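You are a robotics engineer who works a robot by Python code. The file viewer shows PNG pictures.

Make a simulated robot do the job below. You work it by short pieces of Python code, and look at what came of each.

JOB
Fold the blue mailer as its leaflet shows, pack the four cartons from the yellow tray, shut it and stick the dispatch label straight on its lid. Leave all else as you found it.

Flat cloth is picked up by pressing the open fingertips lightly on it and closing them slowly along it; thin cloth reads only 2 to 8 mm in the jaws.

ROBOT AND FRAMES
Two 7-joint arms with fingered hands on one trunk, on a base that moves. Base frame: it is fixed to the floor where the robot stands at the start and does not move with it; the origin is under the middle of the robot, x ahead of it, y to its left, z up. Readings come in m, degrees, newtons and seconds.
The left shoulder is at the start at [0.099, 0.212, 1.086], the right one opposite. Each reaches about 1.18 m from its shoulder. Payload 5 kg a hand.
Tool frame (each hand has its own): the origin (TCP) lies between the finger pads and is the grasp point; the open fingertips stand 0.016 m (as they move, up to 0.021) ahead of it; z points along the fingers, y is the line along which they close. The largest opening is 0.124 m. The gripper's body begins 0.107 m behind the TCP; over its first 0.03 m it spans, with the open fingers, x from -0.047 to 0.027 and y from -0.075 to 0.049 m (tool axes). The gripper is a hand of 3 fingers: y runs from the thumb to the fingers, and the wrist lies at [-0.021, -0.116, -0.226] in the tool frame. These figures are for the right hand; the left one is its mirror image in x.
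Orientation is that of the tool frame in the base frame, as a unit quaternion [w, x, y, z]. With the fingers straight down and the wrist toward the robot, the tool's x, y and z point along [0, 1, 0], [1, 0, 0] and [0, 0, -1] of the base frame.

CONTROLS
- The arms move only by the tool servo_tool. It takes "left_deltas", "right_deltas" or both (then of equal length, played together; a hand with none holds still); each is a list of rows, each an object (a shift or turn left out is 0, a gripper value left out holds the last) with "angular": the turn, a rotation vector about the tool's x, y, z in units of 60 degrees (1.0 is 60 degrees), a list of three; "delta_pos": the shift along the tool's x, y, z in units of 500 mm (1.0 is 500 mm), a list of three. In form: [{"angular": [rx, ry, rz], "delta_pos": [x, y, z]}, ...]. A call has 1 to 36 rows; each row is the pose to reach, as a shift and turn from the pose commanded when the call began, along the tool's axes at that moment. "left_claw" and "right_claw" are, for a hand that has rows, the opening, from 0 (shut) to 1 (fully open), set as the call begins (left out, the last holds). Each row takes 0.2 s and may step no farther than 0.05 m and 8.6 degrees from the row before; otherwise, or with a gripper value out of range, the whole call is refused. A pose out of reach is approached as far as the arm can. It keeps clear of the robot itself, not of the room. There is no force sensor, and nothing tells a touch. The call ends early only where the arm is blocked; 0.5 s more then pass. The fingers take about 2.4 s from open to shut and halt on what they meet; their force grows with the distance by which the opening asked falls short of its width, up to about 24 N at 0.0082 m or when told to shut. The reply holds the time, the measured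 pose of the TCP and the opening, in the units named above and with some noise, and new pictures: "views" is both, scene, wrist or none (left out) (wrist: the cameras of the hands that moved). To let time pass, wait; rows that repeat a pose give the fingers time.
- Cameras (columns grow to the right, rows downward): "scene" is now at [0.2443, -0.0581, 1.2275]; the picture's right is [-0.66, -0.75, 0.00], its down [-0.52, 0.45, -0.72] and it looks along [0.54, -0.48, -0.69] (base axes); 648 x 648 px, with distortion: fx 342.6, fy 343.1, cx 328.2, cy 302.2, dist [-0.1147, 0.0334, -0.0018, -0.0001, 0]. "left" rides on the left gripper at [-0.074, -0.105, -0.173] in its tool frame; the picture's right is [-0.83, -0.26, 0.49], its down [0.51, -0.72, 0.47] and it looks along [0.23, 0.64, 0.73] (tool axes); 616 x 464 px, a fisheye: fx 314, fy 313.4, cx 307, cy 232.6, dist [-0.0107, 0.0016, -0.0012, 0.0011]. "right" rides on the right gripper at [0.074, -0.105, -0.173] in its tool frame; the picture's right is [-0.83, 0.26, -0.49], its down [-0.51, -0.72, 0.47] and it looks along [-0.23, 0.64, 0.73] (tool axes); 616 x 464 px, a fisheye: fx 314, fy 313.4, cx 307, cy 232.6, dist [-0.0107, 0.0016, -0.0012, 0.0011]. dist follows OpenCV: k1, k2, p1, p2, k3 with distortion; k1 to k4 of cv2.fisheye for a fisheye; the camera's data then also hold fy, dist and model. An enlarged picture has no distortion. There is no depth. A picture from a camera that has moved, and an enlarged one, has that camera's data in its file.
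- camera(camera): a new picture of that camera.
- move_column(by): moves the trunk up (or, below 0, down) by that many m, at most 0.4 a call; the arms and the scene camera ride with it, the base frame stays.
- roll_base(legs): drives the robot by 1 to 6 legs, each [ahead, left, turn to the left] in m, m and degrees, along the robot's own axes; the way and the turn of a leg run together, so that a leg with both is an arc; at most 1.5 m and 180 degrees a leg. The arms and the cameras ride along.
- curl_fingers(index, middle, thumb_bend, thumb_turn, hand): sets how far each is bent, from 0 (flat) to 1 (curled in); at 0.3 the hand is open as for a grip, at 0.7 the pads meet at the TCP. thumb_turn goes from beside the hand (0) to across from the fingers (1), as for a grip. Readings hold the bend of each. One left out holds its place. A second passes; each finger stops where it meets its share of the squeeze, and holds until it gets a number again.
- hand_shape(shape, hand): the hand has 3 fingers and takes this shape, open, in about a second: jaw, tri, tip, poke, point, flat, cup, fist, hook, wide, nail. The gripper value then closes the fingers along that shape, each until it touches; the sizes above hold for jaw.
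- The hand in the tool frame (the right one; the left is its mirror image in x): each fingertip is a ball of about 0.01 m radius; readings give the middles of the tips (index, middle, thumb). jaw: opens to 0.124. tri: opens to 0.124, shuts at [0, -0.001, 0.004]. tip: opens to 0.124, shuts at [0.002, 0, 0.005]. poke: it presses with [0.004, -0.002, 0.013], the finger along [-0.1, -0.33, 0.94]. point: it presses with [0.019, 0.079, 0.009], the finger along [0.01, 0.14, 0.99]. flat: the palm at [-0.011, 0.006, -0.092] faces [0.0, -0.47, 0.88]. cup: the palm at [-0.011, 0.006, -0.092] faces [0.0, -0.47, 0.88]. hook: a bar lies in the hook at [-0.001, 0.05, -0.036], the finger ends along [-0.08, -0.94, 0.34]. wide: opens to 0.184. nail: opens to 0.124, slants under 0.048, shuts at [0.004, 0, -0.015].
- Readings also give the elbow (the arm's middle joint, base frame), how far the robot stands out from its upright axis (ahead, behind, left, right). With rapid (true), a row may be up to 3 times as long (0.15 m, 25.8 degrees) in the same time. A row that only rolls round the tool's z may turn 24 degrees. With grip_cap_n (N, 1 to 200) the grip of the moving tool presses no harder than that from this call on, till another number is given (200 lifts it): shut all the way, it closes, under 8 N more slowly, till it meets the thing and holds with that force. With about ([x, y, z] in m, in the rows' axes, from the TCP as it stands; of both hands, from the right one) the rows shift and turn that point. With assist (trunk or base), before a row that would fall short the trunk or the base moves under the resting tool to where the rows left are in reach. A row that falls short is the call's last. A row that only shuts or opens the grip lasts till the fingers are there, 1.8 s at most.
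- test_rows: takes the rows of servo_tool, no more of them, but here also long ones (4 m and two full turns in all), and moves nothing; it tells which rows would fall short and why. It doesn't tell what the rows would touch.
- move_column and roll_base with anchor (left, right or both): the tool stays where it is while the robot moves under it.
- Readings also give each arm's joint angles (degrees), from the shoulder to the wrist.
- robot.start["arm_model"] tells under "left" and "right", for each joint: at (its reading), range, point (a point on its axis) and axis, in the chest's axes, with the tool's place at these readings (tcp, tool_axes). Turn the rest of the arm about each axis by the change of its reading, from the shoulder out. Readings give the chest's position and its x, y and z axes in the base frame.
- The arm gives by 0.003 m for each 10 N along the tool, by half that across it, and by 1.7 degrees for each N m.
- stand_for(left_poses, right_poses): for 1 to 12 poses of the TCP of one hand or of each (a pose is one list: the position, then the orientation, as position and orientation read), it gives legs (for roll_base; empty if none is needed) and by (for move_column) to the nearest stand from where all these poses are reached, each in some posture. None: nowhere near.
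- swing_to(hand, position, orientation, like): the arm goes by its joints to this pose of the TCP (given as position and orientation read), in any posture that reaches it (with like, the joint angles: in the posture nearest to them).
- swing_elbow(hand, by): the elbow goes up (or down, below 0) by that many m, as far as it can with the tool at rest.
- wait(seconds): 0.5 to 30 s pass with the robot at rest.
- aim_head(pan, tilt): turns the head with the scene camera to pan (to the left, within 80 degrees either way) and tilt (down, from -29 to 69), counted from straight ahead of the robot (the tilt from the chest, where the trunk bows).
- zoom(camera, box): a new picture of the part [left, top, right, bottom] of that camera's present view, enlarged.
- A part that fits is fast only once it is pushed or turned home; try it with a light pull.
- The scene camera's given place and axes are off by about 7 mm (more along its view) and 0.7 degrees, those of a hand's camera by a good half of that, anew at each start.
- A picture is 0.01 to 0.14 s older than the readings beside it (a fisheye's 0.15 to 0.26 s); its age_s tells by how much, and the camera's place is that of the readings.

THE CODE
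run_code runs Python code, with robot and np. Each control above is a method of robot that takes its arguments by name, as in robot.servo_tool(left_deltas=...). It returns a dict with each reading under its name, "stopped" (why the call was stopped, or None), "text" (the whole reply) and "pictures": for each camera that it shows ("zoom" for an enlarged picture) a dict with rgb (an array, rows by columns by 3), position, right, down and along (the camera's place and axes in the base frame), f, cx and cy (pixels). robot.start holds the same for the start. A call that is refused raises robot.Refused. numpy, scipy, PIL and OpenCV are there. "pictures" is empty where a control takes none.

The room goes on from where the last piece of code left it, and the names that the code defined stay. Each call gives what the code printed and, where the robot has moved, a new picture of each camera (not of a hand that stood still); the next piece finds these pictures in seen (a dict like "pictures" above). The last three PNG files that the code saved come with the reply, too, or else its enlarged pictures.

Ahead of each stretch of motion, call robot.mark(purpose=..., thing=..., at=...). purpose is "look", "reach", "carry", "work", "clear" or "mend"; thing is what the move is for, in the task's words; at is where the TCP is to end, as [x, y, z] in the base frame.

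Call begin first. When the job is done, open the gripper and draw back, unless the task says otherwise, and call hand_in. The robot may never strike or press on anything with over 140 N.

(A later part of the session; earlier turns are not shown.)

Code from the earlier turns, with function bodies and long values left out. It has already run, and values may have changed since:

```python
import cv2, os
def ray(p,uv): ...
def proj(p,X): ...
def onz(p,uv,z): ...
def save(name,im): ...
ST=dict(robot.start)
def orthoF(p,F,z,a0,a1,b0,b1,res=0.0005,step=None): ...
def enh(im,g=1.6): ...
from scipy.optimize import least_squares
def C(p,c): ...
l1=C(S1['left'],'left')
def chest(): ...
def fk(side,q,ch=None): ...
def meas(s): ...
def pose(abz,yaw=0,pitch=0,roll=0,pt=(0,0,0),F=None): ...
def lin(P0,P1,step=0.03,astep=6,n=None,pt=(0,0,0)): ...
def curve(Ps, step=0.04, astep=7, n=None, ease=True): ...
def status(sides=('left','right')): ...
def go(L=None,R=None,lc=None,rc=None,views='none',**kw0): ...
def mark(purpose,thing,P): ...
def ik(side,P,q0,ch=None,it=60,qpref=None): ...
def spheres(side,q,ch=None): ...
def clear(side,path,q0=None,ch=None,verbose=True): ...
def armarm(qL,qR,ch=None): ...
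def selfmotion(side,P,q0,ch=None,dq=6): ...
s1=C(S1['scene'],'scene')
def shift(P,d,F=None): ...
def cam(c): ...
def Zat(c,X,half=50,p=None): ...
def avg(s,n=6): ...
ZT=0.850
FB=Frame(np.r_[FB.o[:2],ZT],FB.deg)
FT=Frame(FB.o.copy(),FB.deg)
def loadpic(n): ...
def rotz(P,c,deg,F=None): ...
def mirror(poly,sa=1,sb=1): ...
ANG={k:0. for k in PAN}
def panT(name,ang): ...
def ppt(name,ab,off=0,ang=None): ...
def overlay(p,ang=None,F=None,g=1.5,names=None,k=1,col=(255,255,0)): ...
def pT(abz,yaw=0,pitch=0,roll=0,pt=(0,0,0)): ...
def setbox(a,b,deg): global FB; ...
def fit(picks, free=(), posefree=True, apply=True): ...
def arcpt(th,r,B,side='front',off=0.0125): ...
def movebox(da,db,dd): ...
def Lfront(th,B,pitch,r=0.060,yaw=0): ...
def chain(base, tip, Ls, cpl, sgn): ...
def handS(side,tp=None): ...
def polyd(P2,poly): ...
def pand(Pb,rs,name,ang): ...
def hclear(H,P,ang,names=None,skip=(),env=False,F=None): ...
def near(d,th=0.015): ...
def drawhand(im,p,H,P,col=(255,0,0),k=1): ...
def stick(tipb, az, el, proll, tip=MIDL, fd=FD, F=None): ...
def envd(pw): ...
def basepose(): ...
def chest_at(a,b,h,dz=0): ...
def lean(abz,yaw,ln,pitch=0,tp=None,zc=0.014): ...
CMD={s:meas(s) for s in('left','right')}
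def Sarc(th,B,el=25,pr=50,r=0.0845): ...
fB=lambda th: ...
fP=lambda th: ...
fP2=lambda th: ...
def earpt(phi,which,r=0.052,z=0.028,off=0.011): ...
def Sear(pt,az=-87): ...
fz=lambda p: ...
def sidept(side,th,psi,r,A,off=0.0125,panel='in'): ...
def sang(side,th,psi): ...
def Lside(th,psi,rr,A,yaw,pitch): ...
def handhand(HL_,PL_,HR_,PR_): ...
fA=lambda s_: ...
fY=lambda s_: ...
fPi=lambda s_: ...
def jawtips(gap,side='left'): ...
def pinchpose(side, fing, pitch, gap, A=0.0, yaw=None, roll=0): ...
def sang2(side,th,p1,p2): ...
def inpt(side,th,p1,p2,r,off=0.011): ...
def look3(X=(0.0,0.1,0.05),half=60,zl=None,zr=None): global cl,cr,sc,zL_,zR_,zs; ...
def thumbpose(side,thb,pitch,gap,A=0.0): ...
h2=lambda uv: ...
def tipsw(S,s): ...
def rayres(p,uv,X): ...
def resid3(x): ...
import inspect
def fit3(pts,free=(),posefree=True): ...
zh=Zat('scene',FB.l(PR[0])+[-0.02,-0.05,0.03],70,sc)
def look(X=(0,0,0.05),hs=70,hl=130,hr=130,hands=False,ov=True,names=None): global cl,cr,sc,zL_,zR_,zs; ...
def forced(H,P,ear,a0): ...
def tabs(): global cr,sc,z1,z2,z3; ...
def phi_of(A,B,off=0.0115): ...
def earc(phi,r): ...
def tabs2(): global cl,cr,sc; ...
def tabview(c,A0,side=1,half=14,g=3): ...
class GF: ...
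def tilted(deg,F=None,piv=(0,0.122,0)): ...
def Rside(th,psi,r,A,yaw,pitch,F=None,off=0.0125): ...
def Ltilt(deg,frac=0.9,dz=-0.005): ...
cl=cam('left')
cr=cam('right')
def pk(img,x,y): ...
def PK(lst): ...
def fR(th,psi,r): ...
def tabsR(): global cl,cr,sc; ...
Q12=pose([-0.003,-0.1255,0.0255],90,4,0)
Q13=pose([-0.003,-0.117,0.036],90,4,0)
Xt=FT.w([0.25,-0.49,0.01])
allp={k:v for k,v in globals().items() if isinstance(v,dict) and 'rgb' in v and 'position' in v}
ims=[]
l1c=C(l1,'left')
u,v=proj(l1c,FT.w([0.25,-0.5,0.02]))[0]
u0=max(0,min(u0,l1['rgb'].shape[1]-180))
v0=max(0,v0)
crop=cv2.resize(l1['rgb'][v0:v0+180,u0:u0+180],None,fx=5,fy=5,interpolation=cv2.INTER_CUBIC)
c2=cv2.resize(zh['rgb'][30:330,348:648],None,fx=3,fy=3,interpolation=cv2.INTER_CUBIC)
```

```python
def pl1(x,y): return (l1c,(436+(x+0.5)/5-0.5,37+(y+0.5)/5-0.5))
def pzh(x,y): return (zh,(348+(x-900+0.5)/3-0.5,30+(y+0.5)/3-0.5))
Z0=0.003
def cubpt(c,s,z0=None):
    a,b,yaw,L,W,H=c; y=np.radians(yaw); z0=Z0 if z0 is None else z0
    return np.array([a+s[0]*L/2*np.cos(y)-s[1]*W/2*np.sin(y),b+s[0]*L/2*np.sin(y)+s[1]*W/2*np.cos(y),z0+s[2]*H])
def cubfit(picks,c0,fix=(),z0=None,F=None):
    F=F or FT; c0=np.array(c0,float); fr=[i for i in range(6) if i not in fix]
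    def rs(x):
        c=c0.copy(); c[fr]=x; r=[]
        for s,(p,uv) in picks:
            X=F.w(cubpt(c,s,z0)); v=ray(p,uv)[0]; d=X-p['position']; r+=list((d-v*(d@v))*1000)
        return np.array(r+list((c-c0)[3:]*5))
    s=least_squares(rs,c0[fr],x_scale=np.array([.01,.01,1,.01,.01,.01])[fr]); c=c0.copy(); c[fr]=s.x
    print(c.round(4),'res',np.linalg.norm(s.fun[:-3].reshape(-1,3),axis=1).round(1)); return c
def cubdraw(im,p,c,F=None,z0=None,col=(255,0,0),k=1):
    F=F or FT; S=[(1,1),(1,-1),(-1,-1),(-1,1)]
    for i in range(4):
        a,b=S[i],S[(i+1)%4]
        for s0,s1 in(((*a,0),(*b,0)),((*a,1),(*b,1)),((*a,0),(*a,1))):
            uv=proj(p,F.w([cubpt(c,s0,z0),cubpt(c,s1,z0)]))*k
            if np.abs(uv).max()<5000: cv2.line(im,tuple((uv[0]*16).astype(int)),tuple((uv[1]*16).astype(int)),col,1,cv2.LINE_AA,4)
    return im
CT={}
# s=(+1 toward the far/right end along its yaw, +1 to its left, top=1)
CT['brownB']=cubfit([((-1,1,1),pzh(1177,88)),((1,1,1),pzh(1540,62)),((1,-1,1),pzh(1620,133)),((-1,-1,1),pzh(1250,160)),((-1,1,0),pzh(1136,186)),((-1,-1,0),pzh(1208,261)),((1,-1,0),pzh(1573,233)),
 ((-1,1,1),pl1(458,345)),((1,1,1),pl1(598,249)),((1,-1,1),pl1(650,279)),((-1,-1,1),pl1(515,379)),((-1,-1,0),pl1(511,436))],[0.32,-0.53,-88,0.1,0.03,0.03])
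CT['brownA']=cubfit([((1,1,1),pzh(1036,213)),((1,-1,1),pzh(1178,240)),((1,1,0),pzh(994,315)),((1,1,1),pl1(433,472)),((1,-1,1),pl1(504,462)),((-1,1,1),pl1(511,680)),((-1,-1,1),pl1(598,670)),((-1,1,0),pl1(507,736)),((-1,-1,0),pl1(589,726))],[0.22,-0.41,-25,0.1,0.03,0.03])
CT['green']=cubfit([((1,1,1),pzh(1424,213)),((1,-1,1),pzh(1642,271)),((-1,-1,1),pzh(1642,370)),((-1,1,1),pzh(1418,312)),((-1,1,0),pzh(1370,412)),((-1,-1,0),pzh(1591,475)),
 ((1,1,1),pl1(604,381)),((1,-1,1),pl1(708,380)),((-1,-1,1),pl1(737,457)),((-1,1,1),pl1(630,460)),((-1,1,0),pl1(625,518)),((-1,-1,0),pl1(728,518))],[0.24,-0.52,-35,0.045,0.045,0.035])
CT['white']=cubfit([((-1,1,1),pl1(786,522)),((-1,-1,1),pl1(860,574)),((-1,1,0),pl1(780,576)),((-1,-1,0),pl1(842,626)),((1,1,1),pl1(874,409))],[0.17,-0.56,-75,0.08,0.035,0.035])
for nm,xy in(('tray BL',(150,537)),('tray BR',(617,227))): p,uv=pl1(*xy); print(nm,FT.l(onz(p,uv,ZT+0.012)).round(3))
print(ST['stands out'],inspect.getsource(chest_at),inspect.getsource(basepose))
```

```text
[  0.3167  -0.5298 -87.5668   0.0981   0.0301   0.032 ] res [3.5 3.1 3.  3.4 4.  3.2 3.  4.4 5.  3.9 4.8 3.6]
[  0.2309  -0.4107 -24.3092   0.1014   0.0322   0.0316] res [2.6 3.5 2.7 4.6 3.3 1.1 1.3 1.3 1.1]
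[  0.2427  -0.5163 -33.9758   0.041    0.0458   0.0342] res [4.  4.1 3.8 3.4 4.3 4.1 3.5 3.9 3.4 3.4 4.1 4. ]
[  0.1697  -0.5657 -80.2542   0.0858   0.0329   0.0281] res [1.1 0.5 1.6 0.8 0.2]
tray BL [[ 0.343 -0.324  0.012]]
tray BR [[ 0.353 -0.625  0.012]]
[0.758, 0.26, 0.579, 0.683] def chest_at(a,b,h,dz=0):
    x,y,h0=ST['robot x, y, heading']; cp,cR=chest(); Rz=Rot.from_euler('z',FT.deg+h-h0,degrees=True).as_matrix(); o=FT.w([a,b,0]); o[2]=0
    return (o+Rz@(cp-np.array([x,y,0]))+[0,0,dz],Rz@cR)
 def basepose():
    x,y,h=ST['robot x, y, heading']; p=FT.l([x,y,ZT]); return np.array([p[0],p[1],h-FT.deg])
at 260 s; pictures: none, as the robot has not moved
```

```python
def minclear(side,q,ch,keys=('leaflet','wall','printer','table')):
    best=(9,)
    for nm,c,r in spheres(side,q,ch):
        e=envd(c)
        for k in keys:
            if k=='table' and not nm.startswith('arm'): continue
            if e[k]-r<best[0]: best=(round(float(e[k]-r),3),k,nm)
    return best
seeds=[[90,70,-90,90,20,-40,90],[110,50,-110,70,-30,-50,90],[90,60,-100,80,60,-40,0],[100,60,-110,80,-20,-60,150]]
def bestq(P,ch,side='right'):
    out=None
    for q0 in seeds:
        qs=selfmotion(side,P,np.array(q0,float),ch,dq=12)
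        for q in qs:
            if q[5]>-12 or q[1]>80 or abs(q[2])>140: continue
            c=minclear(side,q,ch)
            if out is None or c[0]>out[0][0]: out=(c,q)
        if out: break
    return out
G={'brownA':[66,-24],'brownB':[2],'green':[-34,56],'white':[10]}
import time; t0=time.time()
for bp in[(-0.60,0.05,-10),(-0.60,-0.1,-5),(-0.57,-0.1,-5),(-0.60,-0.22,0),(-0.57,-0.22,0)]:
    ch=chest_at(*bp); print(bp)
    for n,ys in G.items():
        for y in ys:
            for pit in((0,-15) if n!='white' else(-15,-28)):
                P=pT([CT[n][0],CT[n][1],0.025],y,pit,0); b=bestq(P,ch)
                print('   ',n,y,pit,None if b is None else (b[0],b[1].round(0).tolist()))
print(time.time()-t0)
```

```text
(-0.6, 0.05, -10)
    brownA 66 0 ((0.009, 'leaflet', 'arm0.17'), [104.0, 4.0, 138.0, 32.0, -95.0, -76.0, -116.0])
    brownA 66 -15 ((0.037, 'leaflet', 'arm0.17'), [106.0, -1.0, 136.0, 34.0, -107.0, -70.0, -109.0])
    brownA -24 0 ((-0.005, 'leaflet', 'arm0.13'), [67.0, -21.0, 48.0, 74.0, -33.0, -65.0, -24.0])
    brownA -24 -15 ((0.045, 'leaflet', 'arm0.13'), [114.0, -12.0, 139.0, 61.0, -111.0, -35.0, -30.0])
    brownB 2 0 ((-0.002, 'leaflet', 'arm0.17'), [101.0, 8.0, 139.0, 24.0, -99.0, -41.0, -58.0])
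    brownB 2 -15 None
    green -34 0 ((0.013, 'leaflet', 'arm0.13'), [113.0, -8.0, 139.0, 63.0, -91.0, -19.0, -44.0])
    green -34 -15 ((0.031, 'leaflet', 'arm0.17'), [109.0, -2.0, 137.0, 46.0, -122.0, -39.0, -12.0])
    green 56 0 None
    green 56 -15 None
    white 10 -15 ((0.012, 'leaflet', 'arm0.13'), [110.0, 3.0, 133.0, 52.0, -97.0, -53.0, -78.0])
    white 10 -28 ((0.019, 'leaflet', 'arm0.17'), [106.0, 8.0, 138.0, 34.0, -124.0, -59.0, -56.0])
(-0.6, -0.1, -5)
    brownA 66 0 ((0.034, 'leaflet', 'arm0.17'), [110.0, -11.0, 132.0, 58.0, -81.0, -74.0, -125.0])
    brownA 66 -15 ((0.061, 'leaflet', 'arm0.17'), [113.0, -13.0, 138.0, 57.0, -101.0, -63.0, -114.0])
    brownA -24 0 ((0.002, 'leaflet', 'arm0.13'), [117.0, 30.0, -138.0, 84.0, 56.0, -43.0, 99.0])
    brownA -24 -15 ((0.038, 'leaflet', 'arm0.13'), [117.0, 27.0, -138.0, 73.0, 90.0, -42.0, 70.0])
    brownB 2 0 ((0.023, 'wall', 'back'), [110.0, -8.0, 134.0, 56.0, -76.0, -38.0, -77.0])
    brownB 2 -15 ((-0.001, 'wall', 'back'), [107.0, -1.0, 138.0, 36.0, -115.0, -46.0, -42.0])
    green -34 0 ((0.003, 'leaflet', 'arm0.13'), [117.0, 34.0, -139.0, 78.0, 60.0, -43.0, 97.0])
    green -34 -15 ((0.034, 'leaflet', 'arm0.17'), [116.0, 31.0, -139.0, 66.0, 94.0, -43.0, 67.0])
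    green 56 0 ((0.029, 'leaflet', 'arm0.17'), [110.0, 0.0, 138.0, 51.0, -87.0, -70.0, -118.0])
    green 56 -15 ((0.056, 'leaflet', 'arm0.17'), [110.0, -3.0, 138.0, 47.0, -104.0, -63.0, -106.0])
    white 10 -15 ((0.03, 'leaflet', 'arm0.13'), [117.0, -8.0, 136.0, 74.0, -88.0, -47.0, -86.0])
    white 10 -28 ((0.052, 'leaflet', 'arm0.17'), [115.0, -5.0, 138.0, 62.0, -115.0, -50.0, -63.0])
(-0.57, -0.1, -5)
    brownA 66 0 ((0.047, 'leaflet', 'arm0.17'), [112.0, -13.0, 134.0, 66.0, -81.0, -74.0, -130.0])
    brownA 66 -15 ((0.048, 'leaflet', 'arm0.17'), [113.0, 30.0, -134.0, 65.0, 138.0, -44.0, -61.0])
    brownA -24 0 ((0.004, 'leaflet', 'arm0.13'), [118.0, 33.0, -137.0, 90.0, 52.0, -46.0, 102.0])
    brownA -24 -15 ((0.042, 'leaflet', 'arm0.13'), [119.0, 30.0, -138.0, 79.0, 84.0, -42.0, 76.0])
    brownB 2 0 ((0.023, 'wall', 'back'), [113.0, -9.0, 137.0, 64.0, -72.0, -37.0, -85.0])
    brownB 2 -15 ((-0.001, 'wall', 'back'), [109.0, -6.0, 133.0, 48.0, -103.0, -46.0, -52.0])
    green -34 0 ((0.005, 'leaflet', 'arm0.13'), [118.0, 38.0, -138.0, 84.0, 56.0, -45.0, 100.0])
    green -34 -15 ((0.039, 'leaflet', 'arm0.17'), [118.0, 35.0, -139.0, 73.0, 89.0, -43.0, 73.0])
    green 56 0 ((0.044, 'leaflet', 'arm0.17'), [112.0, -1.0, 139.0, 59.0, -86.0, -69.0, -124.0])
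    green 56 -15 ((0.071, 'leaflet', 'arm0.17'), [113.0, -5.0, 138.0, 57.0, -101.0, -62.0, -112.0])
    white 10 -15 ((0.035, 'leaflet', 'arm0.00'), [119.0, -8.0, 139.0, 80.0, -87.0, -45.0, -92.0])
    white 10 -28 ((0.057, 'leaflet', 'arm0.17'), [115.0, -9.0, 134.0, 69.0, -106.0, -51.0, -70.0])
(-0.6, -0.22, 0)
    brownA 66 0 ((0.025, 'leaflet', 'arm0.17'), [112.0, 33.0, -133.0, 69.0, 156.0, -32.0, -72.0])
    brownA 66 -15 ((0.061, 'leaflet', 'arm0.17'), [116.0, 24.0, -139.0, 65.0, 143.0, -38.0, -55.0])
    brownA -24 0 ((0.007, 'leaflet', 'arm0.13'), [116.0, 28.0, -135.0, 88.0, 54.0, -52.0, 107.0])
    brownA -24 -15 ((0.045, 'leaflet', 'arm0.17'), [117.0, 26.0, -136.0, 78.0, 83.0, -46.0, 84.0])
    brownB 2 0 ((0.023, 'wall', 'back'), [115.0, 33.0, -139.0, 68.0, 80.0, -21.0, 53.0])
    brownB 2 -15 ((-0.001, 'wall', 'back'), [112.0, -9.0, 139.0, 53.0, -110.0, -40.0, -45.0])
    green -34 0 ((0.009, 'leaflet', 'arm0.13'), [116.0, 34.0, -136.0, 85.0, 57.0, -52.0, 107.0])
    green -34 -15 ((0.043, 'leaflet', 'arm0.17'), [117.0, 32.0, -137.0, 75.0, 85.0, -47.0, 83.0])
    green 56 0 ((0.043, 'leaflet', 'arm0.17'), [113.0, -8.0, 137.0, 66.0, -79.0, -67.0, -122.0])
    green 56 -15 ((0.068, 'leaflet', 'arm0.17'), [114.0, -11.0, 137.0, 62.0, -96.0, -60.0, -108.0])
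    white 10 -15 ((0.018, 'leaflet', 'arm0.13'), [121.0, 44.0, -140.0, 85.0, 92.0, -32.0, 32.0])
    white 10 -28 ((0.04, 'leaflet', 'arm0.17'), [118.0, 38.0, -138.0, 74.0, 110.0, -45.0, 17.0])
(-0.57, -0.22, 0)
    brownA 66 0 ((0.035, 'leaflet', 'arm0.17'), [115.0, 35.0, -136.0, 76.0, 156.0, -28.0, -71.0])
    brownA 66 -15 ((0.063, 'leaflet', 'arm0.17'), [115.0, 29.0, -135.0, 73.0, 132.0, -38.0, -46.0])
    brownA -24 0 ((0.011, 'leaflet', 'arm0.13'), [117.0, 30.0, -135.0, 93.0, 51.0, -54.0, 110.0])
    brownA -24 -15 ((0.051, 'leaflet', 'arm0.17'), [118.0, 29.0, -136.0, 84.0, 79.0, -47.0, 88.0])
    brownB 2 0 ((0.023, 'leaflet', 'arm0.17'), [112.0, 39.0, -130.0, 75.0, 67.0, -28.0, 57.0])
    brownB 2 -15 ((-0.001, 'wall', 'back'), [113.0, -13.0, 136.0, 62.0, -99.0, -40.0, -54.0])
    green -34 0 ((0.012, 'leaflet', 'arm0.13'), [117.0, 37.0, -136.0, 90.0, 53.0, -55.0, 110.0])
    green -34 -15 ((0.048, 'leaflet', 'arm0.17'), [118.0, 35.0, -137.0, 81.0, 81.0, -48.0, 88.0])
    green 56 0 ((0.054, 'leaflet', 'arm0.17'), [115.0, -10.0, 137.0, 73.0, -77.0, -68.0, -127.0])
    green 56 -15 ((0.053, 'leaflet', 'arm0.17'), [115.0, 36.0, -134.0, 69.0, 131.0, -39.0, -45.0])
    white 10 -15 ((0.019, 'leaflet', 'arm0.13'), [122.0, 47.0, -140.0, 90.0, 86.0, -33.0, 37.0])
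    white 10 -28 ((0.044, 'leaflet', 'arm0.13'), [120.0, 41.0, -139.0, 81.0, 105.0, -44.0, 21.0])
4.902456521987915
at 260 s; pictures: none, as the robot has not moved
```

```python
qL0=np.array(ST['left_joint angles'])
def bestqL(P,ch,q0=qL0):
    qs=selfmotion('left',P,q0,ch,dq=12); out=None
    if not qs: return None
    qn,_=ik('left',P,q0,ch); cn=minclear('left',qn,ch)
    for q in qs:
        if abs(q[5])<12 or q[1]>80 or abs(q[2])>140 or abs(q[6])>165 or abs(q[4])>158: continue
        c=minclear('left',q,ch)
        if out is None or c[0]>out[0][0]: out=(c,q)
    return cn,qn.round(0).tolist(),None if out is None else (out[0],out[1].round(0).tolist())
GL={'brownA':[(-114,0,0)],'green':[(-124,0,0),(-124,10,0),(-34,0,0)],'white':[(-80,0,0),(-80,0,-15)],'brownB':[(-88,0,0),(-88,0,15),(-88,10,15)]}
for bp in[(-0.60,-0.15,-15),(-0.60,-0.25,-15),(-0.60,-0.35,0),(-0.60,-0.35,-15)]:
    ch=chest_at(*bp); print(bp)
    for n,ys in GL.items():
        for y in ys:
            P=pT([CT[n][0],CT[n][1],0.025],*y); print('   ',n,y,FT.l(P[0]+P[1]@[0.021,-0.116,-0.226]).round(2),bestqL(P,ch))
```

```text
(-0.6, -0.15, -15)
    brownA (-114, 0, 0) [ 0.3  -0.31  0.25] ((0.027, 'wall', 'arm0.00'), [95.0, 6.0, -102.0, 31.0, -46.0, 67.0, 93.0], ((0.027, 'wall', 'arm0.00'), [95.0, 6.0, -102.0, 31.0, -46.0, 67.0, 93.0]))
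    green (-124, 0, 0) [ 0.33 -0.43  0.25] None
    green (-124, 10, 0) [ 0.35 -0.4   0.23] None
    green (-34, 0, 0) [ 0.16 -0.43  0.25] None
    white (-80, 0, 0) [ 0.17 -0.45  0.25] ((0.026, 'leaflet', 'arm0.17'), [102.0, 1.0, -117.0, 50.0, -55.0, 32.0, 148.0], ((0.032, 'leaflet', 'arm0.17'), [110.0, -5.0, -139.0, 50.0, -18.0, 26.0, 131.0]))
    white (-80, 0, -15) [ 0.23 -0.44  0.24] ((0.033, 'leaflet', 'arm0.17'), [95.0, -4.0, -107.0, 29.0, -43.0, 51.0, 135.0], ((0.035, 'leaflet', 'arm0.17'), [99.0, -6.0, -122.0, 29.0, -25.0, 48.0, 130.0]))
    brownB (-88, 0, 0) [ 0.33 -0.41  0.25] None
    brownB (-88, 0, 15) [ 0.27 -0.42  0.25] None
    brownB (-88, 10, 15) [ 0.27 -0.38  0.23] ((0.05, 'wall', 'arm0.00'), [91.0, -5.0, -95.0, 18.0, -49.0, 39.0, 101.0], ((0.05, 'wall', 'arm0.00'), [85.0, -7.0, -46.0, 18.0, -101.0, 46.0, 103.0]))
(-0.6, -0.25, -15)
    brownA (-114, 0, 0) [ 0.3  -0.31  0.25] ((0.027, 'wall', 'arm0.00'), [97.0, 19.0, -103.0, 47.0, -47.0, 64.0, 94.0], ((0.027, 'wall', 'arm0.00'), [97.0, 19.0, -103.0, 47.0, -47.0, 64.0, 94.0]))
    green (-124, 0, 0) [ 0.33 -0.43  0.25] None
    green (-124, 10, 0) [ 0.35 -0.4   0.23] None
    green (-34, 0, 0) [ 0.16 -0.43  0.25] None
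    white (-80, 0, 0) [ 0.17 -0.45  0.25] ((0.039, 'leaflet', 'arm0.17'), [106.0, 13.0, -120.0, 66.0, -58.0, 27.0, 150.0], ((0.048, 'leaflet', 'arm0.17'), [114.0, 6.0, -139.0, 66.0, -22.0, 20.0, 129.0]))
    white (-80, 0, -15) [ 0.23 -0.44  0.24] ((0.053, 'leaflet', 'arm0.17'), [99.0, 11.0, -110.0, 52.0, -44.0, 44.0, 138.0], ((0.059, 'leaflet', 'arm0.17'), [108.0, 5.0, -135.0, 52.0, -9.0, 39.0, 122.0]))
    brownB (-88, 0, 0) [ 0.33 -0.41  0.25] None
    brownB (-88, 0, 15) [ 0.27 -0.42  0.25] ((0.049, 'wall', 'arm0.00'), [98.0, 9.0, -108.0, 41.0, -57.0, 36.0, 118.0], ((0.049, 'wall', 'arm0.00'), [80.0, 6.0, -52.0, 41.0, -112.0, 55.0, 120.0]))
    brownB (-88, 10, 15) [ 0.27 -0.38  0.23] ((0.05, 'wall', 'arm0.00'), [94.0, 14.0, -100.0, 44.0, -52.0, 31.0, 109.0], ((0.05, 'wall', 'arm0.00'), [71.0, 3.0, -28.0, 44.0, -121.0, 58.0, 111.0]))
(-0.6, -0.35, 0)
    brownA (-114, 0, 0) [ 0.3  -0.31  0.25] ((0.027, 'wall', 'arm0.00'), [95.0, 5.0, -102.0, 34.0, -47.0, 73.0, 84.0], ((0.027, 'wall', 'arm0.00'), [95.0, 5.0, -102.0, 34.0, -47.0, 73.0, 84.0]))
    green (-124, 0, 0) [ 0.33 -0.43  0.25] None
    green (-124, 10, 0) [ 0.35 -0.4   0.23] None
    green (-34, 0, 0) [ 0.16 -0.43  0.25] None
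    white (-80, 0, 0) [ 0.17 -0.45  0.25] ((0.015, 'leaflet', 'arm0.17'), [103.0, 5.0, -115.0, 63.0, -57.0, 34.0, 140.0], ((0.035, 'leaflet', 'arm0.17'), [114.0, -3.0, -139.0, 63.0, -11.0, 25.0, 115.0]))
    white (-80, 0, -15) [ 0.23 -0.44  0.24] ((0.027, 'leaflet', 'arm0.17'), [97.0, 1.0, -108.0, 46.0, -44.0, 51.0, 130.0], ((0.038, 'leaflet', 'arm0.17'), [106.0, -4.0, -134.0, 46.0, -9.0, 46.0, 117.0]))
    brownB (-88, 0, 0) [ 0.33 -0.41  0.25] None
    brownB (-88, 0, 15) [ 0.27 -0.42  0.25] ((0.042, 'leaflet', 'arm0.21'), [95.0, -4.0, -103.0, 30.0, -55.0, 44.0, 105.0], ((0.049, 'wall', 'arm0.00'), [100.0, -6.0, -124.0, 30.0, -28.0, 40.0, 98.0]))
    brownB (-88, 10, 15) [ 0.27 -0.38  0.23] ((0.05, 'wall', 'arm0.00'), [92.0, 1.0, -95.0, 34.0, -50.0, 41.0, 97.0], ((0.05, 'wall', 'arm0.00'), [89.0, 1.0, -88.0, 34.0, -59.0, 43.0, 99.0]))
(-0.6, -0.35, -15)
    brownA (-114, 0, 0) [ 0.3  -0.31  0.25] ((0.026, 'wall', 'arm0.00'), [97.0, 30.0, -103.0, 56.0, -47.0, 64.0, 91.0], ((0.026, 'wall', 'arm0.00'), [66.0, 11.0, -14.0, 56.0, -124.0, 102.0, 94.0]))
    green (-124, 0, 0) [ 0.33 -0.43  0.25] ((-0.001, 'wall', 'arm0.00'), [96.0, 12.0, -102.0, 33.0, -46.0, 75.0, 81.0], ((-0.001, 'wall', 'arm0.00'), [77.0, 2.0, -19.0, 33.0, -126.0, 98.0, 83.0]))
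    green (-124, 10, 0) [ 0.35 -0.4   0.23] ((-0.022, 'wall', 'arm0.00'), [92.0, 8.0, -97.0, 19.0, -40.0, 84.0, 73.0], ((-0.022, 'wall', 'arm0.00'), [82.0, -3.0, 13.0, 19.0, -149.0, 100.0, 71.0]))
    green (-34, 0, 0) [ 0.16 -0.43  0.25] None
    white (-80, 0, 0) [ 0.17 -0.45  0.25] ((0.041, 'leaflet', 'arm0.17'), [108.0, 24.0, -121.0, 76.0, -60.0, 26.0, 148.0], ((0.054, 'leaflet', 'cam'), [116.0, 17.0, -139.0, 76.0, -25.0, 18.0, 125.0]))
    white (-80, 0, -15) [ 0.23 -0.44  0.24] ((0.056, 'leaflet', 'arm0.17'), [100.0, 23.0, -111.0, 64.0, -45.0, 42.0, 136.0], ((0.067, 'leaflet', 'arm0.17'), [111.0, 16.0, -135.0, 64.0, -11.0, 36.0, 118.0]))
    brownB (-88, 0, 0) [ 0.33 -0.41  0.25] ((-0.01, 'wall', 'arm0.00'), [96.0, 13.0, -103.0, 31.0, -45.0, 55.0, 109.0], ((-0.01, 'leaflet', 'arm0.36'), [77.0, -1.0, -4.0, 31.0, -142.0, 79.0, 107.0]))
    brownB (-88, 0, 15) [ 0.27 -0.42  0.25] ((0.049, 'wall', 'arm0.00'), [100.0, 21.0, -109.0, 54.0, -58.0, 33.0, 118.0], ((0.049, 'wall', 'arm0.00'), [76.0, 18.0, -53.0, 54.0, -108.0, 57.0, 122.0]))
    brownB (-88, 10, 15) [ 0.27 -0.38  0.23] ((0.05, 'wall', 'arm0.00'), [94.0, 25.0, -100.0, 56.0, -51.0, 31.0, 107.0], ((0.05, 'wall', 'arm0.00'), [69.0, 16.0, -37.0, 56.0, -109.0, 58.0, 114.0]))
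at 260 s; pictures: none, as the robot has not moved
```

```python
ims=[cv2.resize(enh(p['rgb'],1.2),(648,648) if p['rgb'].shape[0]==648 else (860,648)) for p in (robot.start['pictures']['scene'],s1,robot.start['pictures']['right'])]
save('a.png',np.hstack(ims))
sc=cam('scene'); save('b.png',enh(sc['rgb'],1.4))
print(basepose())
for xy in((310,632),(320,590),(640,590)): print(FT.l(onz(sc,xy,0.0)).round(2))
```

```text
[-0.6667  0.225   0.02  ]
[[-0.28  0.26 -0.85]]
[[-0.16  0.22 -0.85]]
[[-0.28 -0.94 -0.85]]
at 260 s; pictures: b.png
```

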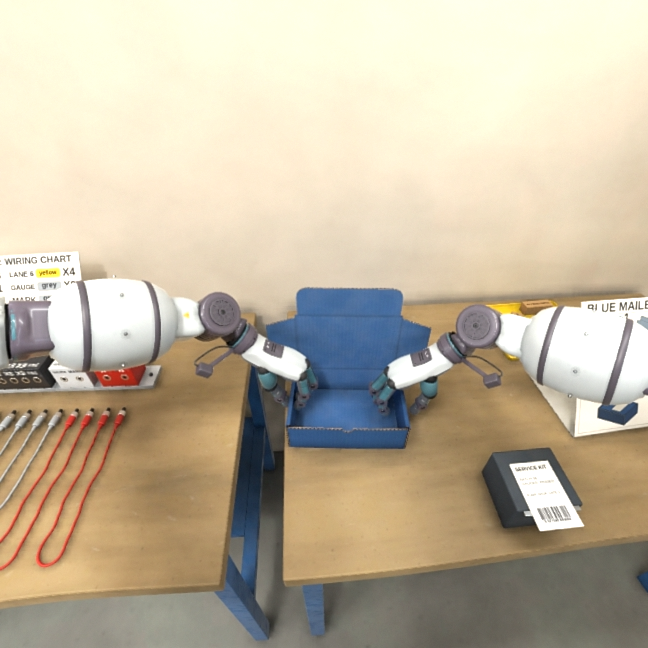

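View a.png

```text
The path a.png is not an absolute path, it should start with `/`. Maybe you meant /a.png?
```

```python
import os; print(os.getcwd())
ims=[cv2.resize(enh(p['rgb'],1.0),(600,600) if p['rgb'].shape[0]==648 else (796,600)) for p in (robot.start['pictures']['scene'],s1,robot.start['pictures']['right'])]
save('c.png',np.hstack(ims[:2])); save('a.png',ims[2])
```

```text
/workdir/runs/start0
at 260 s; pictures: c.png, a.png
```

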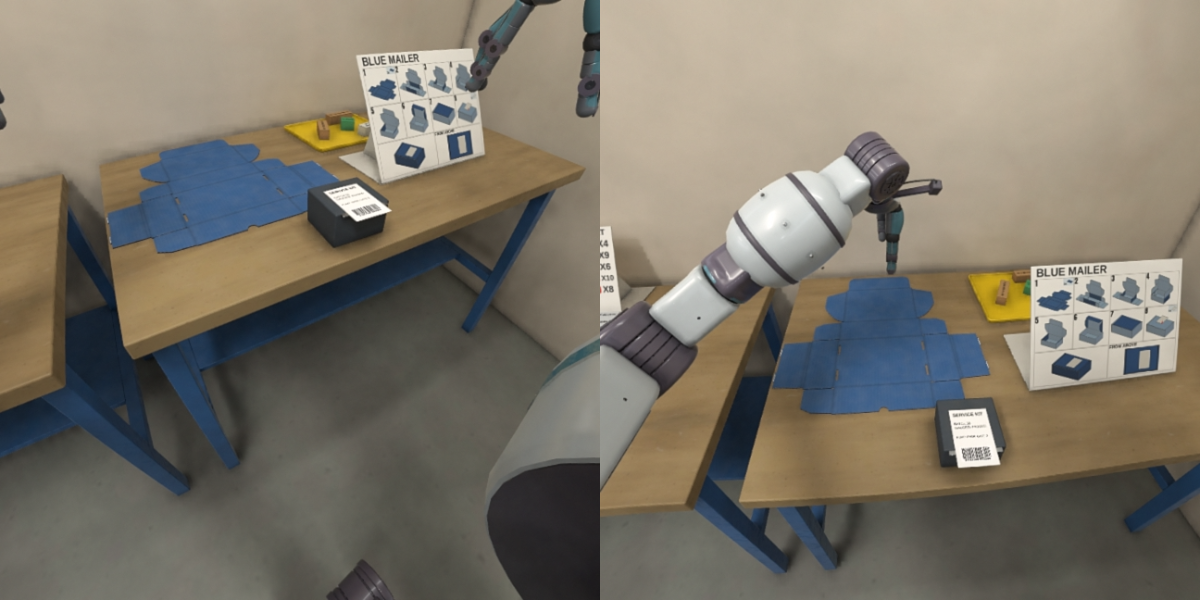

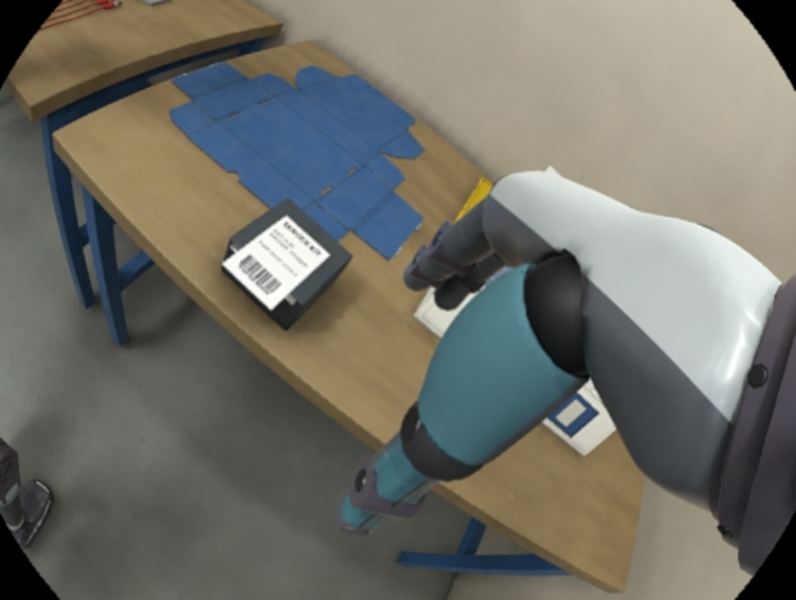

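```python
p0=C(robot.start['pictures']['scene'],'scene'); k=648/600
for xy in((447,276),(500,318),(556,360)): print('floor/wall',FT.l(onz(p0,(xy[0]*k,xy[1]*k),0.0)).round(2))
print('table corner',FT.l(onz(p0,(584*k,167*k),ZT)).round(3))
setbox(-0.020,0.142,-6.5)
LIDP=['lid','tuck','duL','duR','back']
def armclear(side,qs,ch,ang=None,names=LIDP,show=0.06):
    best={}
    for i,q in enumerate(qs):
        S=spheres(side,q,ch); c=np.array([s[1] for s in S]); rs=np.array([s[2] for s in S]); Pb=FB.l(c)
        for n in names:
            d=pand(Pb,rs,n,ang or ANG); j=d.argmin()
            if n not in best or d[j]<best[n][0]: best[n]=(round(float(d[j]),3),S[j][0],i)
        for nm,c_,r_ in S:
            e=envd(c_); e['sidewall']=FT.l(c_)[1]+1.05
            for k_,d in e.items():
                if k_ in('table','other') and not nm.startswith('arm'): continue
                if k_ not in best or d-r_<best[k_][0]: best[k_]=(round(float(d-r_),3),nm,i)
    return {k_:v for k_,v in best.items() if v[0]<show}
def simq(side,path,q0,ch):
    q=np.array(q0,float); out=[]; w=0
    for P in path: q,er=ik(side,P,q,ch); out.append(q); w=max(w,er)
    return np.array(out),w
PICK={'brownA':(-114,-4,10),'brownB':(-88,2,15),'white':(-80,0,0),'green':(-120,0,20)}
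PLACE={'brownA':((0.005,0.060),(-90,-6,10)),'brownB':((0.050,-0.030),(-90,4,17)),'white':((0.012,-0.030),(-90,3,5)),'green':((-0.031,-0.025),(-90,0,18))}
def carrypath(n):
    G=pT([CT[n][0],CT[n][1],0.023],*PICK[n]); Pp=pose([*PLACE[n][0],0.024],*PLACE[n][1])
    V1=pT([0.17,-0.33,0.115],-100,0,12); V2=pT([-0.035,-0.13,0.135],-97,0,15); V3=pose([min(PLACE[n][0][0],0.0)-0.01,PLACE[n][0][1]-0.005,0.115],-90,PLACE[n][1][1],15)
    return G,Pp,curve([G,shift(G,(0,0,0.06),FT),V1,V2,V3,shift(Pp,(0,0,0.035)),Pp])
for bp in[(-0.60,-0.22,-15),(-0.58,-0.22,-20),(-0.58,-0.27,-12)]:
    ch=chest_at(*bp); print(bp); q=qL0
    q,_=ik('left',pT([-0.1,-0.24,0.2],-100,0,10),q,ch)
    for n in('brownA','brownB','white','green'):
        G,Pp,path=carrypath(n); q1,w1=simq('left',path[::-1][len(path)//3:]+[G],q,ch); q2,w2=simq('left',path,q1[-1],ch); q=q2[len(path)*2//3]
        print('  ',n,len(path),round(max(w1,w2),4),q1[-1].round(0),q2[-1].round(0),'min|q6|',np.abs(q2[:,5]).min().round(0),armclear('left',q2,ch))
```

```text
floor/wall [[ 0.06 -1.19 -0.85]]
floor/wall [[-0.31 -1.19 -0.85]]
floor/wall [[-0.62 -1.22 -0.85]]
table corner [[-0.317 -1.032  0.   ]]
(-0.6, -0.22, -15)
   brownA 27 0.0002 [ 101.   21. -110.   58.  -49.   49.   96.] [ 141.   97. -147.  104.  -67.   54.   89.] min|q6| 20.0 {'lid': (0.037, 'flange', 26), 'tuck': (0.038, 'flange', 25), 'duL': (0.037, 'flange', 26)}
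   brownB 28 0.0002 [  97.    5. -110.   35.  -49.   35.  113.] [ 132.   88. -147.  105.  -46.   36.   75.] min|q6| 19.0 {'lid': (0.011, 'arm0.00', 27), 'tuck': (0.011, 'arm0.00', 27), 'duL': (0.012, 'arm0.00', 27), 'duR': (0.053, 'back', 27), 'back': (0.031, 'back', 27), 'wall': (0.048, 'arm0.00', 2)}
   white 27 0.0002 [ 107.    8. -124.   61.  -50.   26.  146.] [ 133.   87. -147.  105.  -49.   46.   85.] min|q6| 19.0 {'lid': (0.003, 'arm0.00', 26), 'tuck': (0.002, 'arm0.00', 26), 'duL': (0.006, 'arm0.00', 26), 'back': (0.048, 'back', 26), 'leaflet': (0.033, 'cam', 2)}
   green 26 0.0002 [  96.   12. -103.   48.  -49.   46.   84.] [ 139.  105. -147.  117.  -72.   44.   91.] min|q6| 20.0 {}
(-0.58, -0.22, -20)
   brownA 27 0.0002 [ 103.   29. -113.   68.  -51.   44.  100.] [ 146.  115. -141.  108.  -79.   66.   93.] min|q6| 20.0 {'lid': (0.037, 'flange', 26), 'tuck': (0.038, 'flange', 25), 'duL': (0.037, 'flange', 26)}
   brownB 28 0.0001 [ 101.   16. -115.   50.  -53.   28.  123.] [ 141.  105. -147.  109.  -63.   45.   85.] min|q6| 19.0 {'lid': (0.011, 'arm0.00', 27), 'tuck': (0.011, 'arm0.00', 27), 'duL': (0.012, 'arm0.00', 27), 'duR': (0.053, 'back', 27), 'back': (0.031, 'back', 27), 'wall': (0.048, 'arm0.00', 2)}
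   white 27 0.0002 [ 111.   14. -129.   70.  -53.   21.  154.] [ 141.  104. -147.  109.  -63.   55.   93.] min|q6| 20.0 {'lid': (0.003, 'arm0.00', 26), 'tuck': (0.002, 'arm0.00', 26), 'duL': (0.006, 'arm0.00', 26), 'back': (0.048, 'back', 26), 'leaflet': (0.033, 'cam', 2)}
   green 26 0.0002 [  98.   22. -105.   60.  -50.   41.   89.] [ 145.  124. -142.  120.  -83.   59.   93.] min|q6| 20.0 {}
(-0.58, -0.27, -12)
   brownA 27 0.0002 [ 102.   23. -112.   64.  -49.   47.   96.] [ 141.   97. -147.  101.  -65.   56.   83.] min|q6| 23.0 {'lid': (0.037, 'flange', 26), 'tuck': (0.038, 'flange', 25), 'duL': (0.037, 'flange', 26)}
   brownB 28 0.0001 [ 100.   10. -114.   47.  -49.   31.  116.] [ 133.   89. -147.  103.  -44.   41.   70.] min|q6| 21.0 {'lid': (0.011, 'arm0.00', 27), 'tuck': (0.011, 'arm0.00', 27), 'duL': (0.012, 'arm0.00', 27), 'duR': (0.053, 'back', 27), 'back': (0.031, 'back', 27), 'wall': (0.048, 'arm0.00', 2)}
   white 27 0.0001 [ 110.    9. -128.   69.  -48.   22.  146.] [ 133.   88. -147.  103.  -48.   50.   81.] min|q6| 22.0 {'lid': (0.003, 'arm0.00', 26), 'tuck': (0.002, 'arm0.00', 26), 'duL': (0.006, 'arm0.00', 26), 'back': (0.048, 'back', 26), 'leaflet': (0.033, 'cam', 2)}
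   green 26 0.0002 [  98.   16. -106.   57.  -48.   44.   84.] [ 142.  107. -147.  114.  -70.   50.   85.] min|q6| 22.0 {}
at 260 s; pictures: none, as the robot has not moved
```

```python
PICK={'brownA':(-114,-4,12),'brownB':(-88,2,17),'white':(-80,0,4),'green':(-120,0,22)}
PLACE={'brownA':((0.005,0.060),(-90,-6,12)),'brownB':((0.050,-0.030),(-90,4,20)),'white':((0.012,-0.030),(-90,3,9)),'green':((-0.031,-0.025),(-90,0,20))}
def evalbase(bp,dz=0):
    ch=chest_at(*bp,dz); print(bp); q=qL0
    q,_=ik('left',pT([-0.1,-0.24,0.2],-100,0,10),q,ch)
    for n in('brownA','brownB','white','green'):
        G,Pp,path=carrypath(n); q1,w1=simq('left',path[::-1][len(path)//3:]+[G],q,ch); q2,w2=simq('left',path,q1[-1],ch); q3,_=simq('left',path[::-1][:len(path)//3],q2[-1],ch); q=q3[-1]
        c=armclear('left',q2,ch,show=0.045)
        print('  ',n,round(max(w1,w2),4),q1[-1].round(0),q2[-1].round(0),'|q6|',np.abs(q2[:,5]).min().round(0),{k:v[:2] for k,v in c.items() if k in('leaflet','wall','duR')})
for bp in[(-0.55,-0.12,-8),(-0.55,-0.2,0),(-0.55,-0.3,8),(-0.52,-0.12,0),(-0.52,-0.2,8)]: evalbase(bp)
```

```text
(-0.55, -0.12, -8)
   brownA 0.0002 [ 81.   4. -68.  53. -96.  65. 108.] [ 57.  84. -66. 116. -79.  45. 106.] |q6| 45.0 {'duR': (0.005, 'arm0.36')}
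   brownB 0.5639 [ 88. -21. -60.   9. -99.  44. 109.] [  86.  -23. -147.    2.  -48.   89.  111.] |q6| 45.0 {'wall': (0.027, 'arm0.00'), 'leaflet': (0.03, 'arm0.21')}
   white 0.5607 [  90.  -23. -147.    2.    4.   56.  110.] [  84.  -23. -147.    2.  -44.   96.  109.] |q6| 58.0 {'wall': (0.027, 'arm0.00'), 'leaflet': (0.03, 'arm0.21')}
   green 0.5721 [  91.  -23. -147.    2.    4.   61.   68.] [  82.  -23. -147.    2.  -49.   92.  111.] |q6| 63.0 {'wall': (0.027, 'arm0.00'), 'leaflet': (0.03, 'arm0.21')}
(-0.55, -0.2, 0)
   brownA 0.0001 [  98.    3. -107.   55.  -56.   49.   98.] [ 130.   73. -146.  108.  -55.   38.   84.] |q6| 13.0 {}
   brownB 0.0002 [  94.  -15. -108.   26.  -55.   37.  112.] [ 117.   70. -134.  109.  -42.   28.   73.] |q6| 8.0 {}
   white 0.0002 [ 106.  -11. -124.   58.  -56.   25.  152.] [ 121.   68. -138.  109.  -45.   35.   83.] |q6| 7.0 {'leaflet': (0.021, 'cam')}
   green 0.0002 [  94.   -6. -101.   43.  -54.   47.   84.] [ 128.   77. -146.  120.  -60.   25.   86.] |q6| 9.0 {}
(-0.55, -0.3, 8)
   brownA 0.0002 [  98.    3. -105.   56.  -55.   53.   92.] [ 112.   69. -124.   95.  -52.   50.   74.] |q6| 29.0 {}
   brownB 0.0001 [  95.  -13. -107.   35.  -56.   37.  109.] [ 106.   66. -119.   97.  -41.   41.   65.] |q6| 27.0 {}
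   white 0.0002 [ 107.   -9. -123.   65.  -57.   25.  146.] [ 110.   65. -123.   98.  -44.   49.   75.] |q6| 26.0 {'leaflet': (0.021, 'cam')}
   green 0.0002 [  94.   -5. -101.   48.  -53.   50.   79.] [ 112.   75. -127.  109.  -51.   38.   71.] |q6| 27.0 {}
(-0.52, -0.12, 0)
   brownA 0.0002 [ 80.  -5. -70.  52. -98.  66. 108.] [ 58.  76. -63. 117. -85.  52. 108.] |q6| 52.0 {'duR': (0.001, 'arm0.36')}
   brownB 0.0077 [ 89. -23. -90.  20. -78.  39. 117.] [  98.   70. -113.  117.  -71.   26.  101.] |q6| 26.0 {}
   white 0.0002 [  96.  -16. -107.   50.  -83.   36.  162.] [ 107.   68. -121.  117.  -65.   33.  104.] |q6| 32.0 {'leaflet': (0.021, 'cam')}
   green 0.0002 [ 89. -15. -91.  36. -67.  50.  88.] [ 107.   76. -126.  128.  -89.   24.  115.] |q6| 24.0 {}
(-0.52, -0.2, 8)
   brownA 0.0001 [  97.   -5. -106.   54.  -58.   50.   99.] [ 122.   65. -137.  108.  -56.   38.   85.] |q6| 14.0 {}
   brownB 0.0008 [ 88. -23. -90.  26. -78.  41. 115.] [  91.   66. -101.  109.  -62.   37.   87.] |q6| 37.0 {}
   white 0.0001 [  95.  -15. -105.   57.  -86.   37.  160.] [  97.   66. -107.  109.  -61.   44.   94.] |q6| 38.0 {'leaflet': (0.021, 'cam')}
   green 0.0002 [ 88. -14. -91.  42. -69.  52.  87.] [ 101.   74. -115.  120.  -71.   32.   93.] |q6| 32.0 {}
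at 260 s; pictures: none, as the robot has not moved
```

```python
BP=(-0.55,-0.32,6)
def rel2FT(p,bp): 
    h=np.radians(bp[2]); return np.array([bp[0]+p[0]*np.cos(h)-p[1]*np.sin(h),bp[1]+p[0]*np.sin(h)+p[1]*np.cos(h),p[2]])
b0=basepose()
LR=pT(rel2FT((0.475,0.06,0.17),b0),-104,0,12); RR=pT(rel2FT((0.40,-0.32,0.20),b0),55,0,5)
L1=pose([-0.003,0.119,0.060],-90,5,0); L2=pose([-0.015,0.122,0.115],-91,4,3)
R1=pose([-0.005,-0.119,0.075],90,4,0); R2=pose([-0.025,-0.125,0.12],87,3,0)
pL=[L1]*2+curve([L1,L2,LR],step=0.035); pR=curve([CMD['right'],R1,R2,RR],step=0.04)
qL=np.array(clear('left',pL)); qR=np.array(clear('right',pR)); print(len(pL),len(pR)); armarm(qL,qR)
HL_=handS('left',jawtips(0.03,'left')); HR_=handS('right')
print([near(hclear(HL_,P,ANG),0.006) for P in pL[2:6]]); print([near(hclear(HR_,P,ANG),0.006) for P in pR[:5]])
for u in np.linspace(0,1,6):
    bp=b0+(np.array(BP)-b0)*u; ch=chest_at(*bp)
    print(bp.round(2),FT.l(fk('left',qL[-1],ch)[0]).round(2),armclear('left',[qL[-1]],ch,show=0.1),FT.l(fk('right',qR[-1],ch)[0]).round(2),FT.l(fk('right',qR[-1],ch)[2][3]).round(2),armclear('right',[qR[-1]],ch,show=0.1))
```

```text
left ikerr 0.0002 qend [ 124.   53. -121.  132.  -81.   32.  140.] {}
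right ikerr 0.0000 qend [ 89.  99. -82. 138. 102. -47. -22.] {}
10 10
arm-arm (np.float64(0.153), 'back', 'back', 0)
[{}, {}, {}, {}]
[{}, {}, {}, {}, {}]
[-0.67  0.23  0.02] [-0.19  0.29  0.17] {} [-0.27 -0.09  0.2 ] [-0.66 -0.46  0.5 ] {}
[-0.64  0.12  1.22] [-0.17  0.19  0.17] {} [-0.24 -0.2   0.2 ] [-0.62 -0.57  0.5 ] {}
[-0.62  0.01  2.41] [-0.15  0.09  0.17] {} [-0.21 -0.3   0.2 ] [-0.58 -0.68  0.5 ] {}
[-0.6  -0.1   3.61] [-0.13 -0.01  0.17] {} [-0.18 -0.4   0.2 ] [-0.54 -0.79  0.5 ] {}
[-0.57 -0.21  4.8 ] [-0.11 -0.11  0.17] {} [-0.15 -0.5   0.2 ] [-0.51 -0.9   0.5 ] {'sidewall': (0.053, 'arm0.44', 0)}
[-0.55 -0.32  6.  ] [-0.08 -0.21  0.17] {} [-0.12 -0.6   0.2 ] [-0.47 -1.    0.5 ] {'leaflet': (0.078, 'back', 0), 'sidewall': (-0.054, 'arm0.44', 0)}
at 260 s; pictures: none, as the robot has not moved
```

```python
src=inspect.getsource(armclear).replace('+1.05','+1.18'); exec(src)
ch0=chest(); chB=chest_at(*BP)
for rp,ypr_ in[((0.36,-0.15,0.14),(80,25,0)),((0.36,-0.3,0.14),(60,25,0)),((0.36,-0.25,0.14),(80,40,0)),((0.36,-0.2,0.14),(50,35,0)),((0.52,-0.3,0.34),(70,10,0)),((0.52,-0.3,0.34),(70,30,0)),((0.38,-0.2,0.14),(30,30,0))]:
    RR=pT(rel2FT(rp,b0),*ypr_); pR=curve([CMD['right'],R1,R2,RR],step=0.04); q,w=simq('right',pR,ST['right_joint angles'],ch0)
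    cl_={}
    for u in np.linspace(0,1,8):
        for k_,v in armclear('right',[q[-1]],chest_at(*(b0+(np.array(BP)-b0)*u)),show=0.1).items(): cl_[k_]=min(cl_.get(k_,(9,)),v[:2])
    print(rp,ypr_,len(pR),round(w,4),q[-1].round(0),FT.l(fk('right',q[-1],chB)[0]).round(2),FT.l(fk('right',q[-1],chB)[2][3]).round(2),cl_)
```

```text
(0.36, -0.15, 0.14) (80, 25, 0) 10 0.0 [ 69.  86. -83. 140. 122. -23. -67.] [-0.18 -0.43  0.14] [-0.38 -0.99  0.44] {'sidewall': (0.096, 'arm0.44')}
(0.36, -0.3, 0.14) (60, 25, 0) 11 0.0001 [ 79. 106. -98. 137. 155. -21. -99.] [-0.16 -0.58  0.14] [-0.53 -1.    0.52] {'sidewall': (0.076, 'arm0.44')}
(0.36, -0.25, 0.14) (80, 40, 0) 10 0.0002 [ 122.   99. -140.  128.  163.  -43. -113.] [-0.17 -0.53  0.14] [-0.48 -1.    0.44] {'printer': (0.098, 'arm0.00'), 'leaflet': (0.073, 'arm0.00'), 'sidewall': (0.074, 'arm0.44')}
(0.36, -0.2, 0.14) (50, 35, 0) 10 0.0115 [  73.   98. -104.  144.   73.   14.  -20.] [-0.17 -0.49  0.13] [-0.46 -1.    0.49] {'sidewall': (0.079, 'arm0.44')}
(0.52, -0.3, 0.34) (70, 10, 0) 10 0.0 [ 97.  85. -71. 122. 122. -59. -39.] [-0.   -0.56  0.34] [-0.36 -0.99  0.48] {'sidewall': (0.091, 'arm0.44')}
(0.52, -0.3, 0.34) (70, 30, 0) 10 0.0 [ 85.  92. -69. 121. 148. -45. -67.] [-0.   -0.56  0.34] [-0.41 -1.    0.49] {'sidewall': (0.077, 'arm0.44')}
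(0.38, -0.2, 0.14) (30, 30, 0) 12 0.0571 [  98.   94. -132.  144.  -58.  -25.  118.] [-0.12 -0.5   0.11] [-0.44 -1.    0.46] {'printer': (0.079, 'heel'), 'leaflet': (0.072, 'back'), 'sidewall': (0.083, 'arm0.44')}
at 260 s; pictures: none, as the robot has not moved
```

```python
def campose(side,P):
    sg=1 if side=='right' else -1; R=P[1]; p=dict(cr if side=='right' else cl); p0=meas(side); Rr=R@p0[1].T
    p['position']=P[0]+Rr@(np.array(p['position'])-p0[0])
    for k in('right','down','along'): p[k]=Rr@np.array(p[k])
    return p
cr=cam('right'); cl=cam('left')
R2=pose([-0.02,-0.135,0.125],87,3,0)
for rp,ypr_ in[((0.62,-0.38,0.35),(40,0,0)),((0.62,-0.42,0.35),(15,0,0)),((0.60,-0.45,0.35),(10,5,0)),((0.64,-0.45,0.35),(60,0,0))]:
    RR=pT(rel2FT(rp,b0),*ypr_); pR=curve([CMD['right'],R1,R2,RR],step=0.045); q,w=simq('right',pR,ST['right_joint angles'],ch0)
    cl_={}
    for u in np.linspace(0,1,8):
        for k_,v in armclear('right',[q[-1]],chest_at(*(b0+(np.array(BP)-b0)*u)),show=0.1).items(): cl_[k_]=min(cl_.get(k_,(9,)),v[:2])
    f=fk('right',q[-1],chB); pc=campose('right',(f[0],f[1]))
    print(rp,ypr_,len(pR),round(w,4),q[-1].round(0),FT.l(f[0]).round(2),FT.l(f[2][3]).round(2),cl_,armclear('right',q,ch0)); print('   cam',FT.l(pc['position']).round(2),{n:proj(pc,FT.w([c[0],c[1],0.03]))[0].round(0).tolist() for n,c in CT.items()})
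```

```text
(0.62, -0.38, 0.35) (40, 0, 0) 10 0.0 [104.  80. -74. 112.  99. -65.  -8.] [ 0.11 -0.63  0.35] [-0.32 -0.97  0.48] {} {'lid': (0.044, 'back', 0), 'tuck': (0.059, 'heel', 0), 'duR': (0.03, 'flange', 0)}
   cam [-0.02 -0.66  0.52] {'brownB': [292.0, 268.0], 'brownA': [232.0, 221.0], 'green': [256.0, 270.0], 'white': [229.0, 306.0]}
(0.62, -0.42, 0.35) (15, 0, 0) 14 0.0 [105.  83. -75. 117.  83. -66.  20.] [ 0.11 -0.67  0.35] [-0.34 -0.98  0.49] {'sidewall': (0.094, 'arm0.44')} {'lid': (0.044, 'back', 0), 'tuck': (0.059, 'heel', 0), 'duR': (0.029, 'flange', 0)}
   cam [-0.01 -0.64  0.52] {'brownB': [234.0, 223.0], 'brownA': [161.0, 199.0], 'green': [201.0, 238.0], 'white': [189.0, 282.0]}
(0.6, -0.45, 0.35) (10, 5, 0) 14 0.0 [102.  90. -74. 120.  80. -61.  24.] [ 0.09 -0.7   0.35] [-0.4  -1.    0.49] {'sidewall': (0.08, 'arm0.44')} {'lid': (0.044, 'back', 0), 'tuck': (0.059, 'heel', 0), 'duR': (0.03, 'flange', 0)}
   cam [-0.04 -0.67  0.51] {'brownB': [208.0, 220.0], 'brownA': [135.0, 200.0], 'green': [176.0, 235.0], 'white': [167.0, 279.0]}
(0.64, -0.45, 0.35) (60, 0, 0) 11 0.0 [102.  77. -73.  97. 114. -74. -41.] [ 0.13 -0.7   0.35] [-0.3  -0.97  0.48] {} {'lid': (0.044, 'back', 0), 'tuck': (0.059, 'heel', 0), 'duR': (0.03, 'flange', 0)}
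   cam [ 0.03 -0.77  0.52] {'brownB': [301.0, 269.0], 'brownA': [259.0, 210.0], 'green': [266.0, 258.0], 'white': [229.0, 278.0]}
at 260 s; pictures: none, as the robot has not moved
```

```python
RR=pT(rel2FT((0.63,-0.46,0.36),b0),30,0,0); pR=curve([CMD['right'],R1,R2,RR],step=0.045); qR,w=simq('right',pR,ST['right_joint angles'],ch0); print(len(pR),w,qR[-1].round(0),armclear('right',qR,ch0))
L1=pose([-0.003,0.119,0.056],-90,5,0); L2=pose([-0.012,0.122,0.115],-91,4,3)
pL=[L1]*3+curve([L1,L2,LR],step=0.035)
mark('clear','mailer side walls',LR)
r=go(L=pL,R=pR,lc=0.062/0.124,grip_cap_n=200)
status()
d=np.array(BP[:2])-basepose()[:2]; a=np.radians(-(basepose()[2]+BP[2])/2); leg=[float(d[0]*np.cos(a)-d[1]*np.sin(a)),float(d[0]*np.sin(a)+d[1]*np.cos(a)),float(BP[2]-basepose()[2])]; print(leg)
sc=cam('scene'); zs=Zat('scene',(0,0,0.08),90,sc); save('a.png',overlay(zs,g=1.6,k=1.4))
```

```text
12 5.258405924326198e-06 [104.  83. -74. 107.  97. -66.  -6.] {'lid': (0.044, 'back', 0), 'tuck': (0.059, 'heel', 0), 'duR': (0.029, 'flange', 0)}
left tcp [-0.1872  0.1217  0.1679] ypr [-97.5  -0.   12. ] err mm [-0.4 -1.2 -2.1] deg 0.1 gap 0.0611 jaw [0.5, 0.5, 0.51, 1.0]
    tips [[-0.0092, 0.0412, 0.0048], [0.0164, 0.0409, 0.0051], [0.0, -0.0419, 0.0045]] -> [[-0.2005, 0.0819, 0.1613], [-0.1756, 0.0789, 0.1663], [-0.1809, 0.1631, 0.1635]]
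    q [123.4, 52.4, -121.6, 131.8, -82.1, 32.2, 140.9] elbow [-0.37  0.62  0.55]
right tcp [ 0.0284 -0.3754  0.3606] ypr [36.5  0.1 -0.1] err mm [2.3 0.8 0.6] deg 0.1 gap 0.0415 wide [0.57, 0.57, 0.57, 1.0]
    tips [[0.009, 0.0295, 0.0037], [-0.0157, 0.0302, 0.0045], [-0.0002, -0.0306, 0.0033]] -> [[0.0468, -0.3507, 0.3569], [0.0621, -0.3701, 0.3562], [0.004, -0.3938, 0.3573]]
    q [101.8, 83.0, -71.1, 107.4, 96.8, -66.4, -5.6] elbow [-0.44 -0.65  0.48]
[0.0879452294493504, -0.5504124913735436, 5.98]
at 264 s; pictures: scene, right, left, a.png
```

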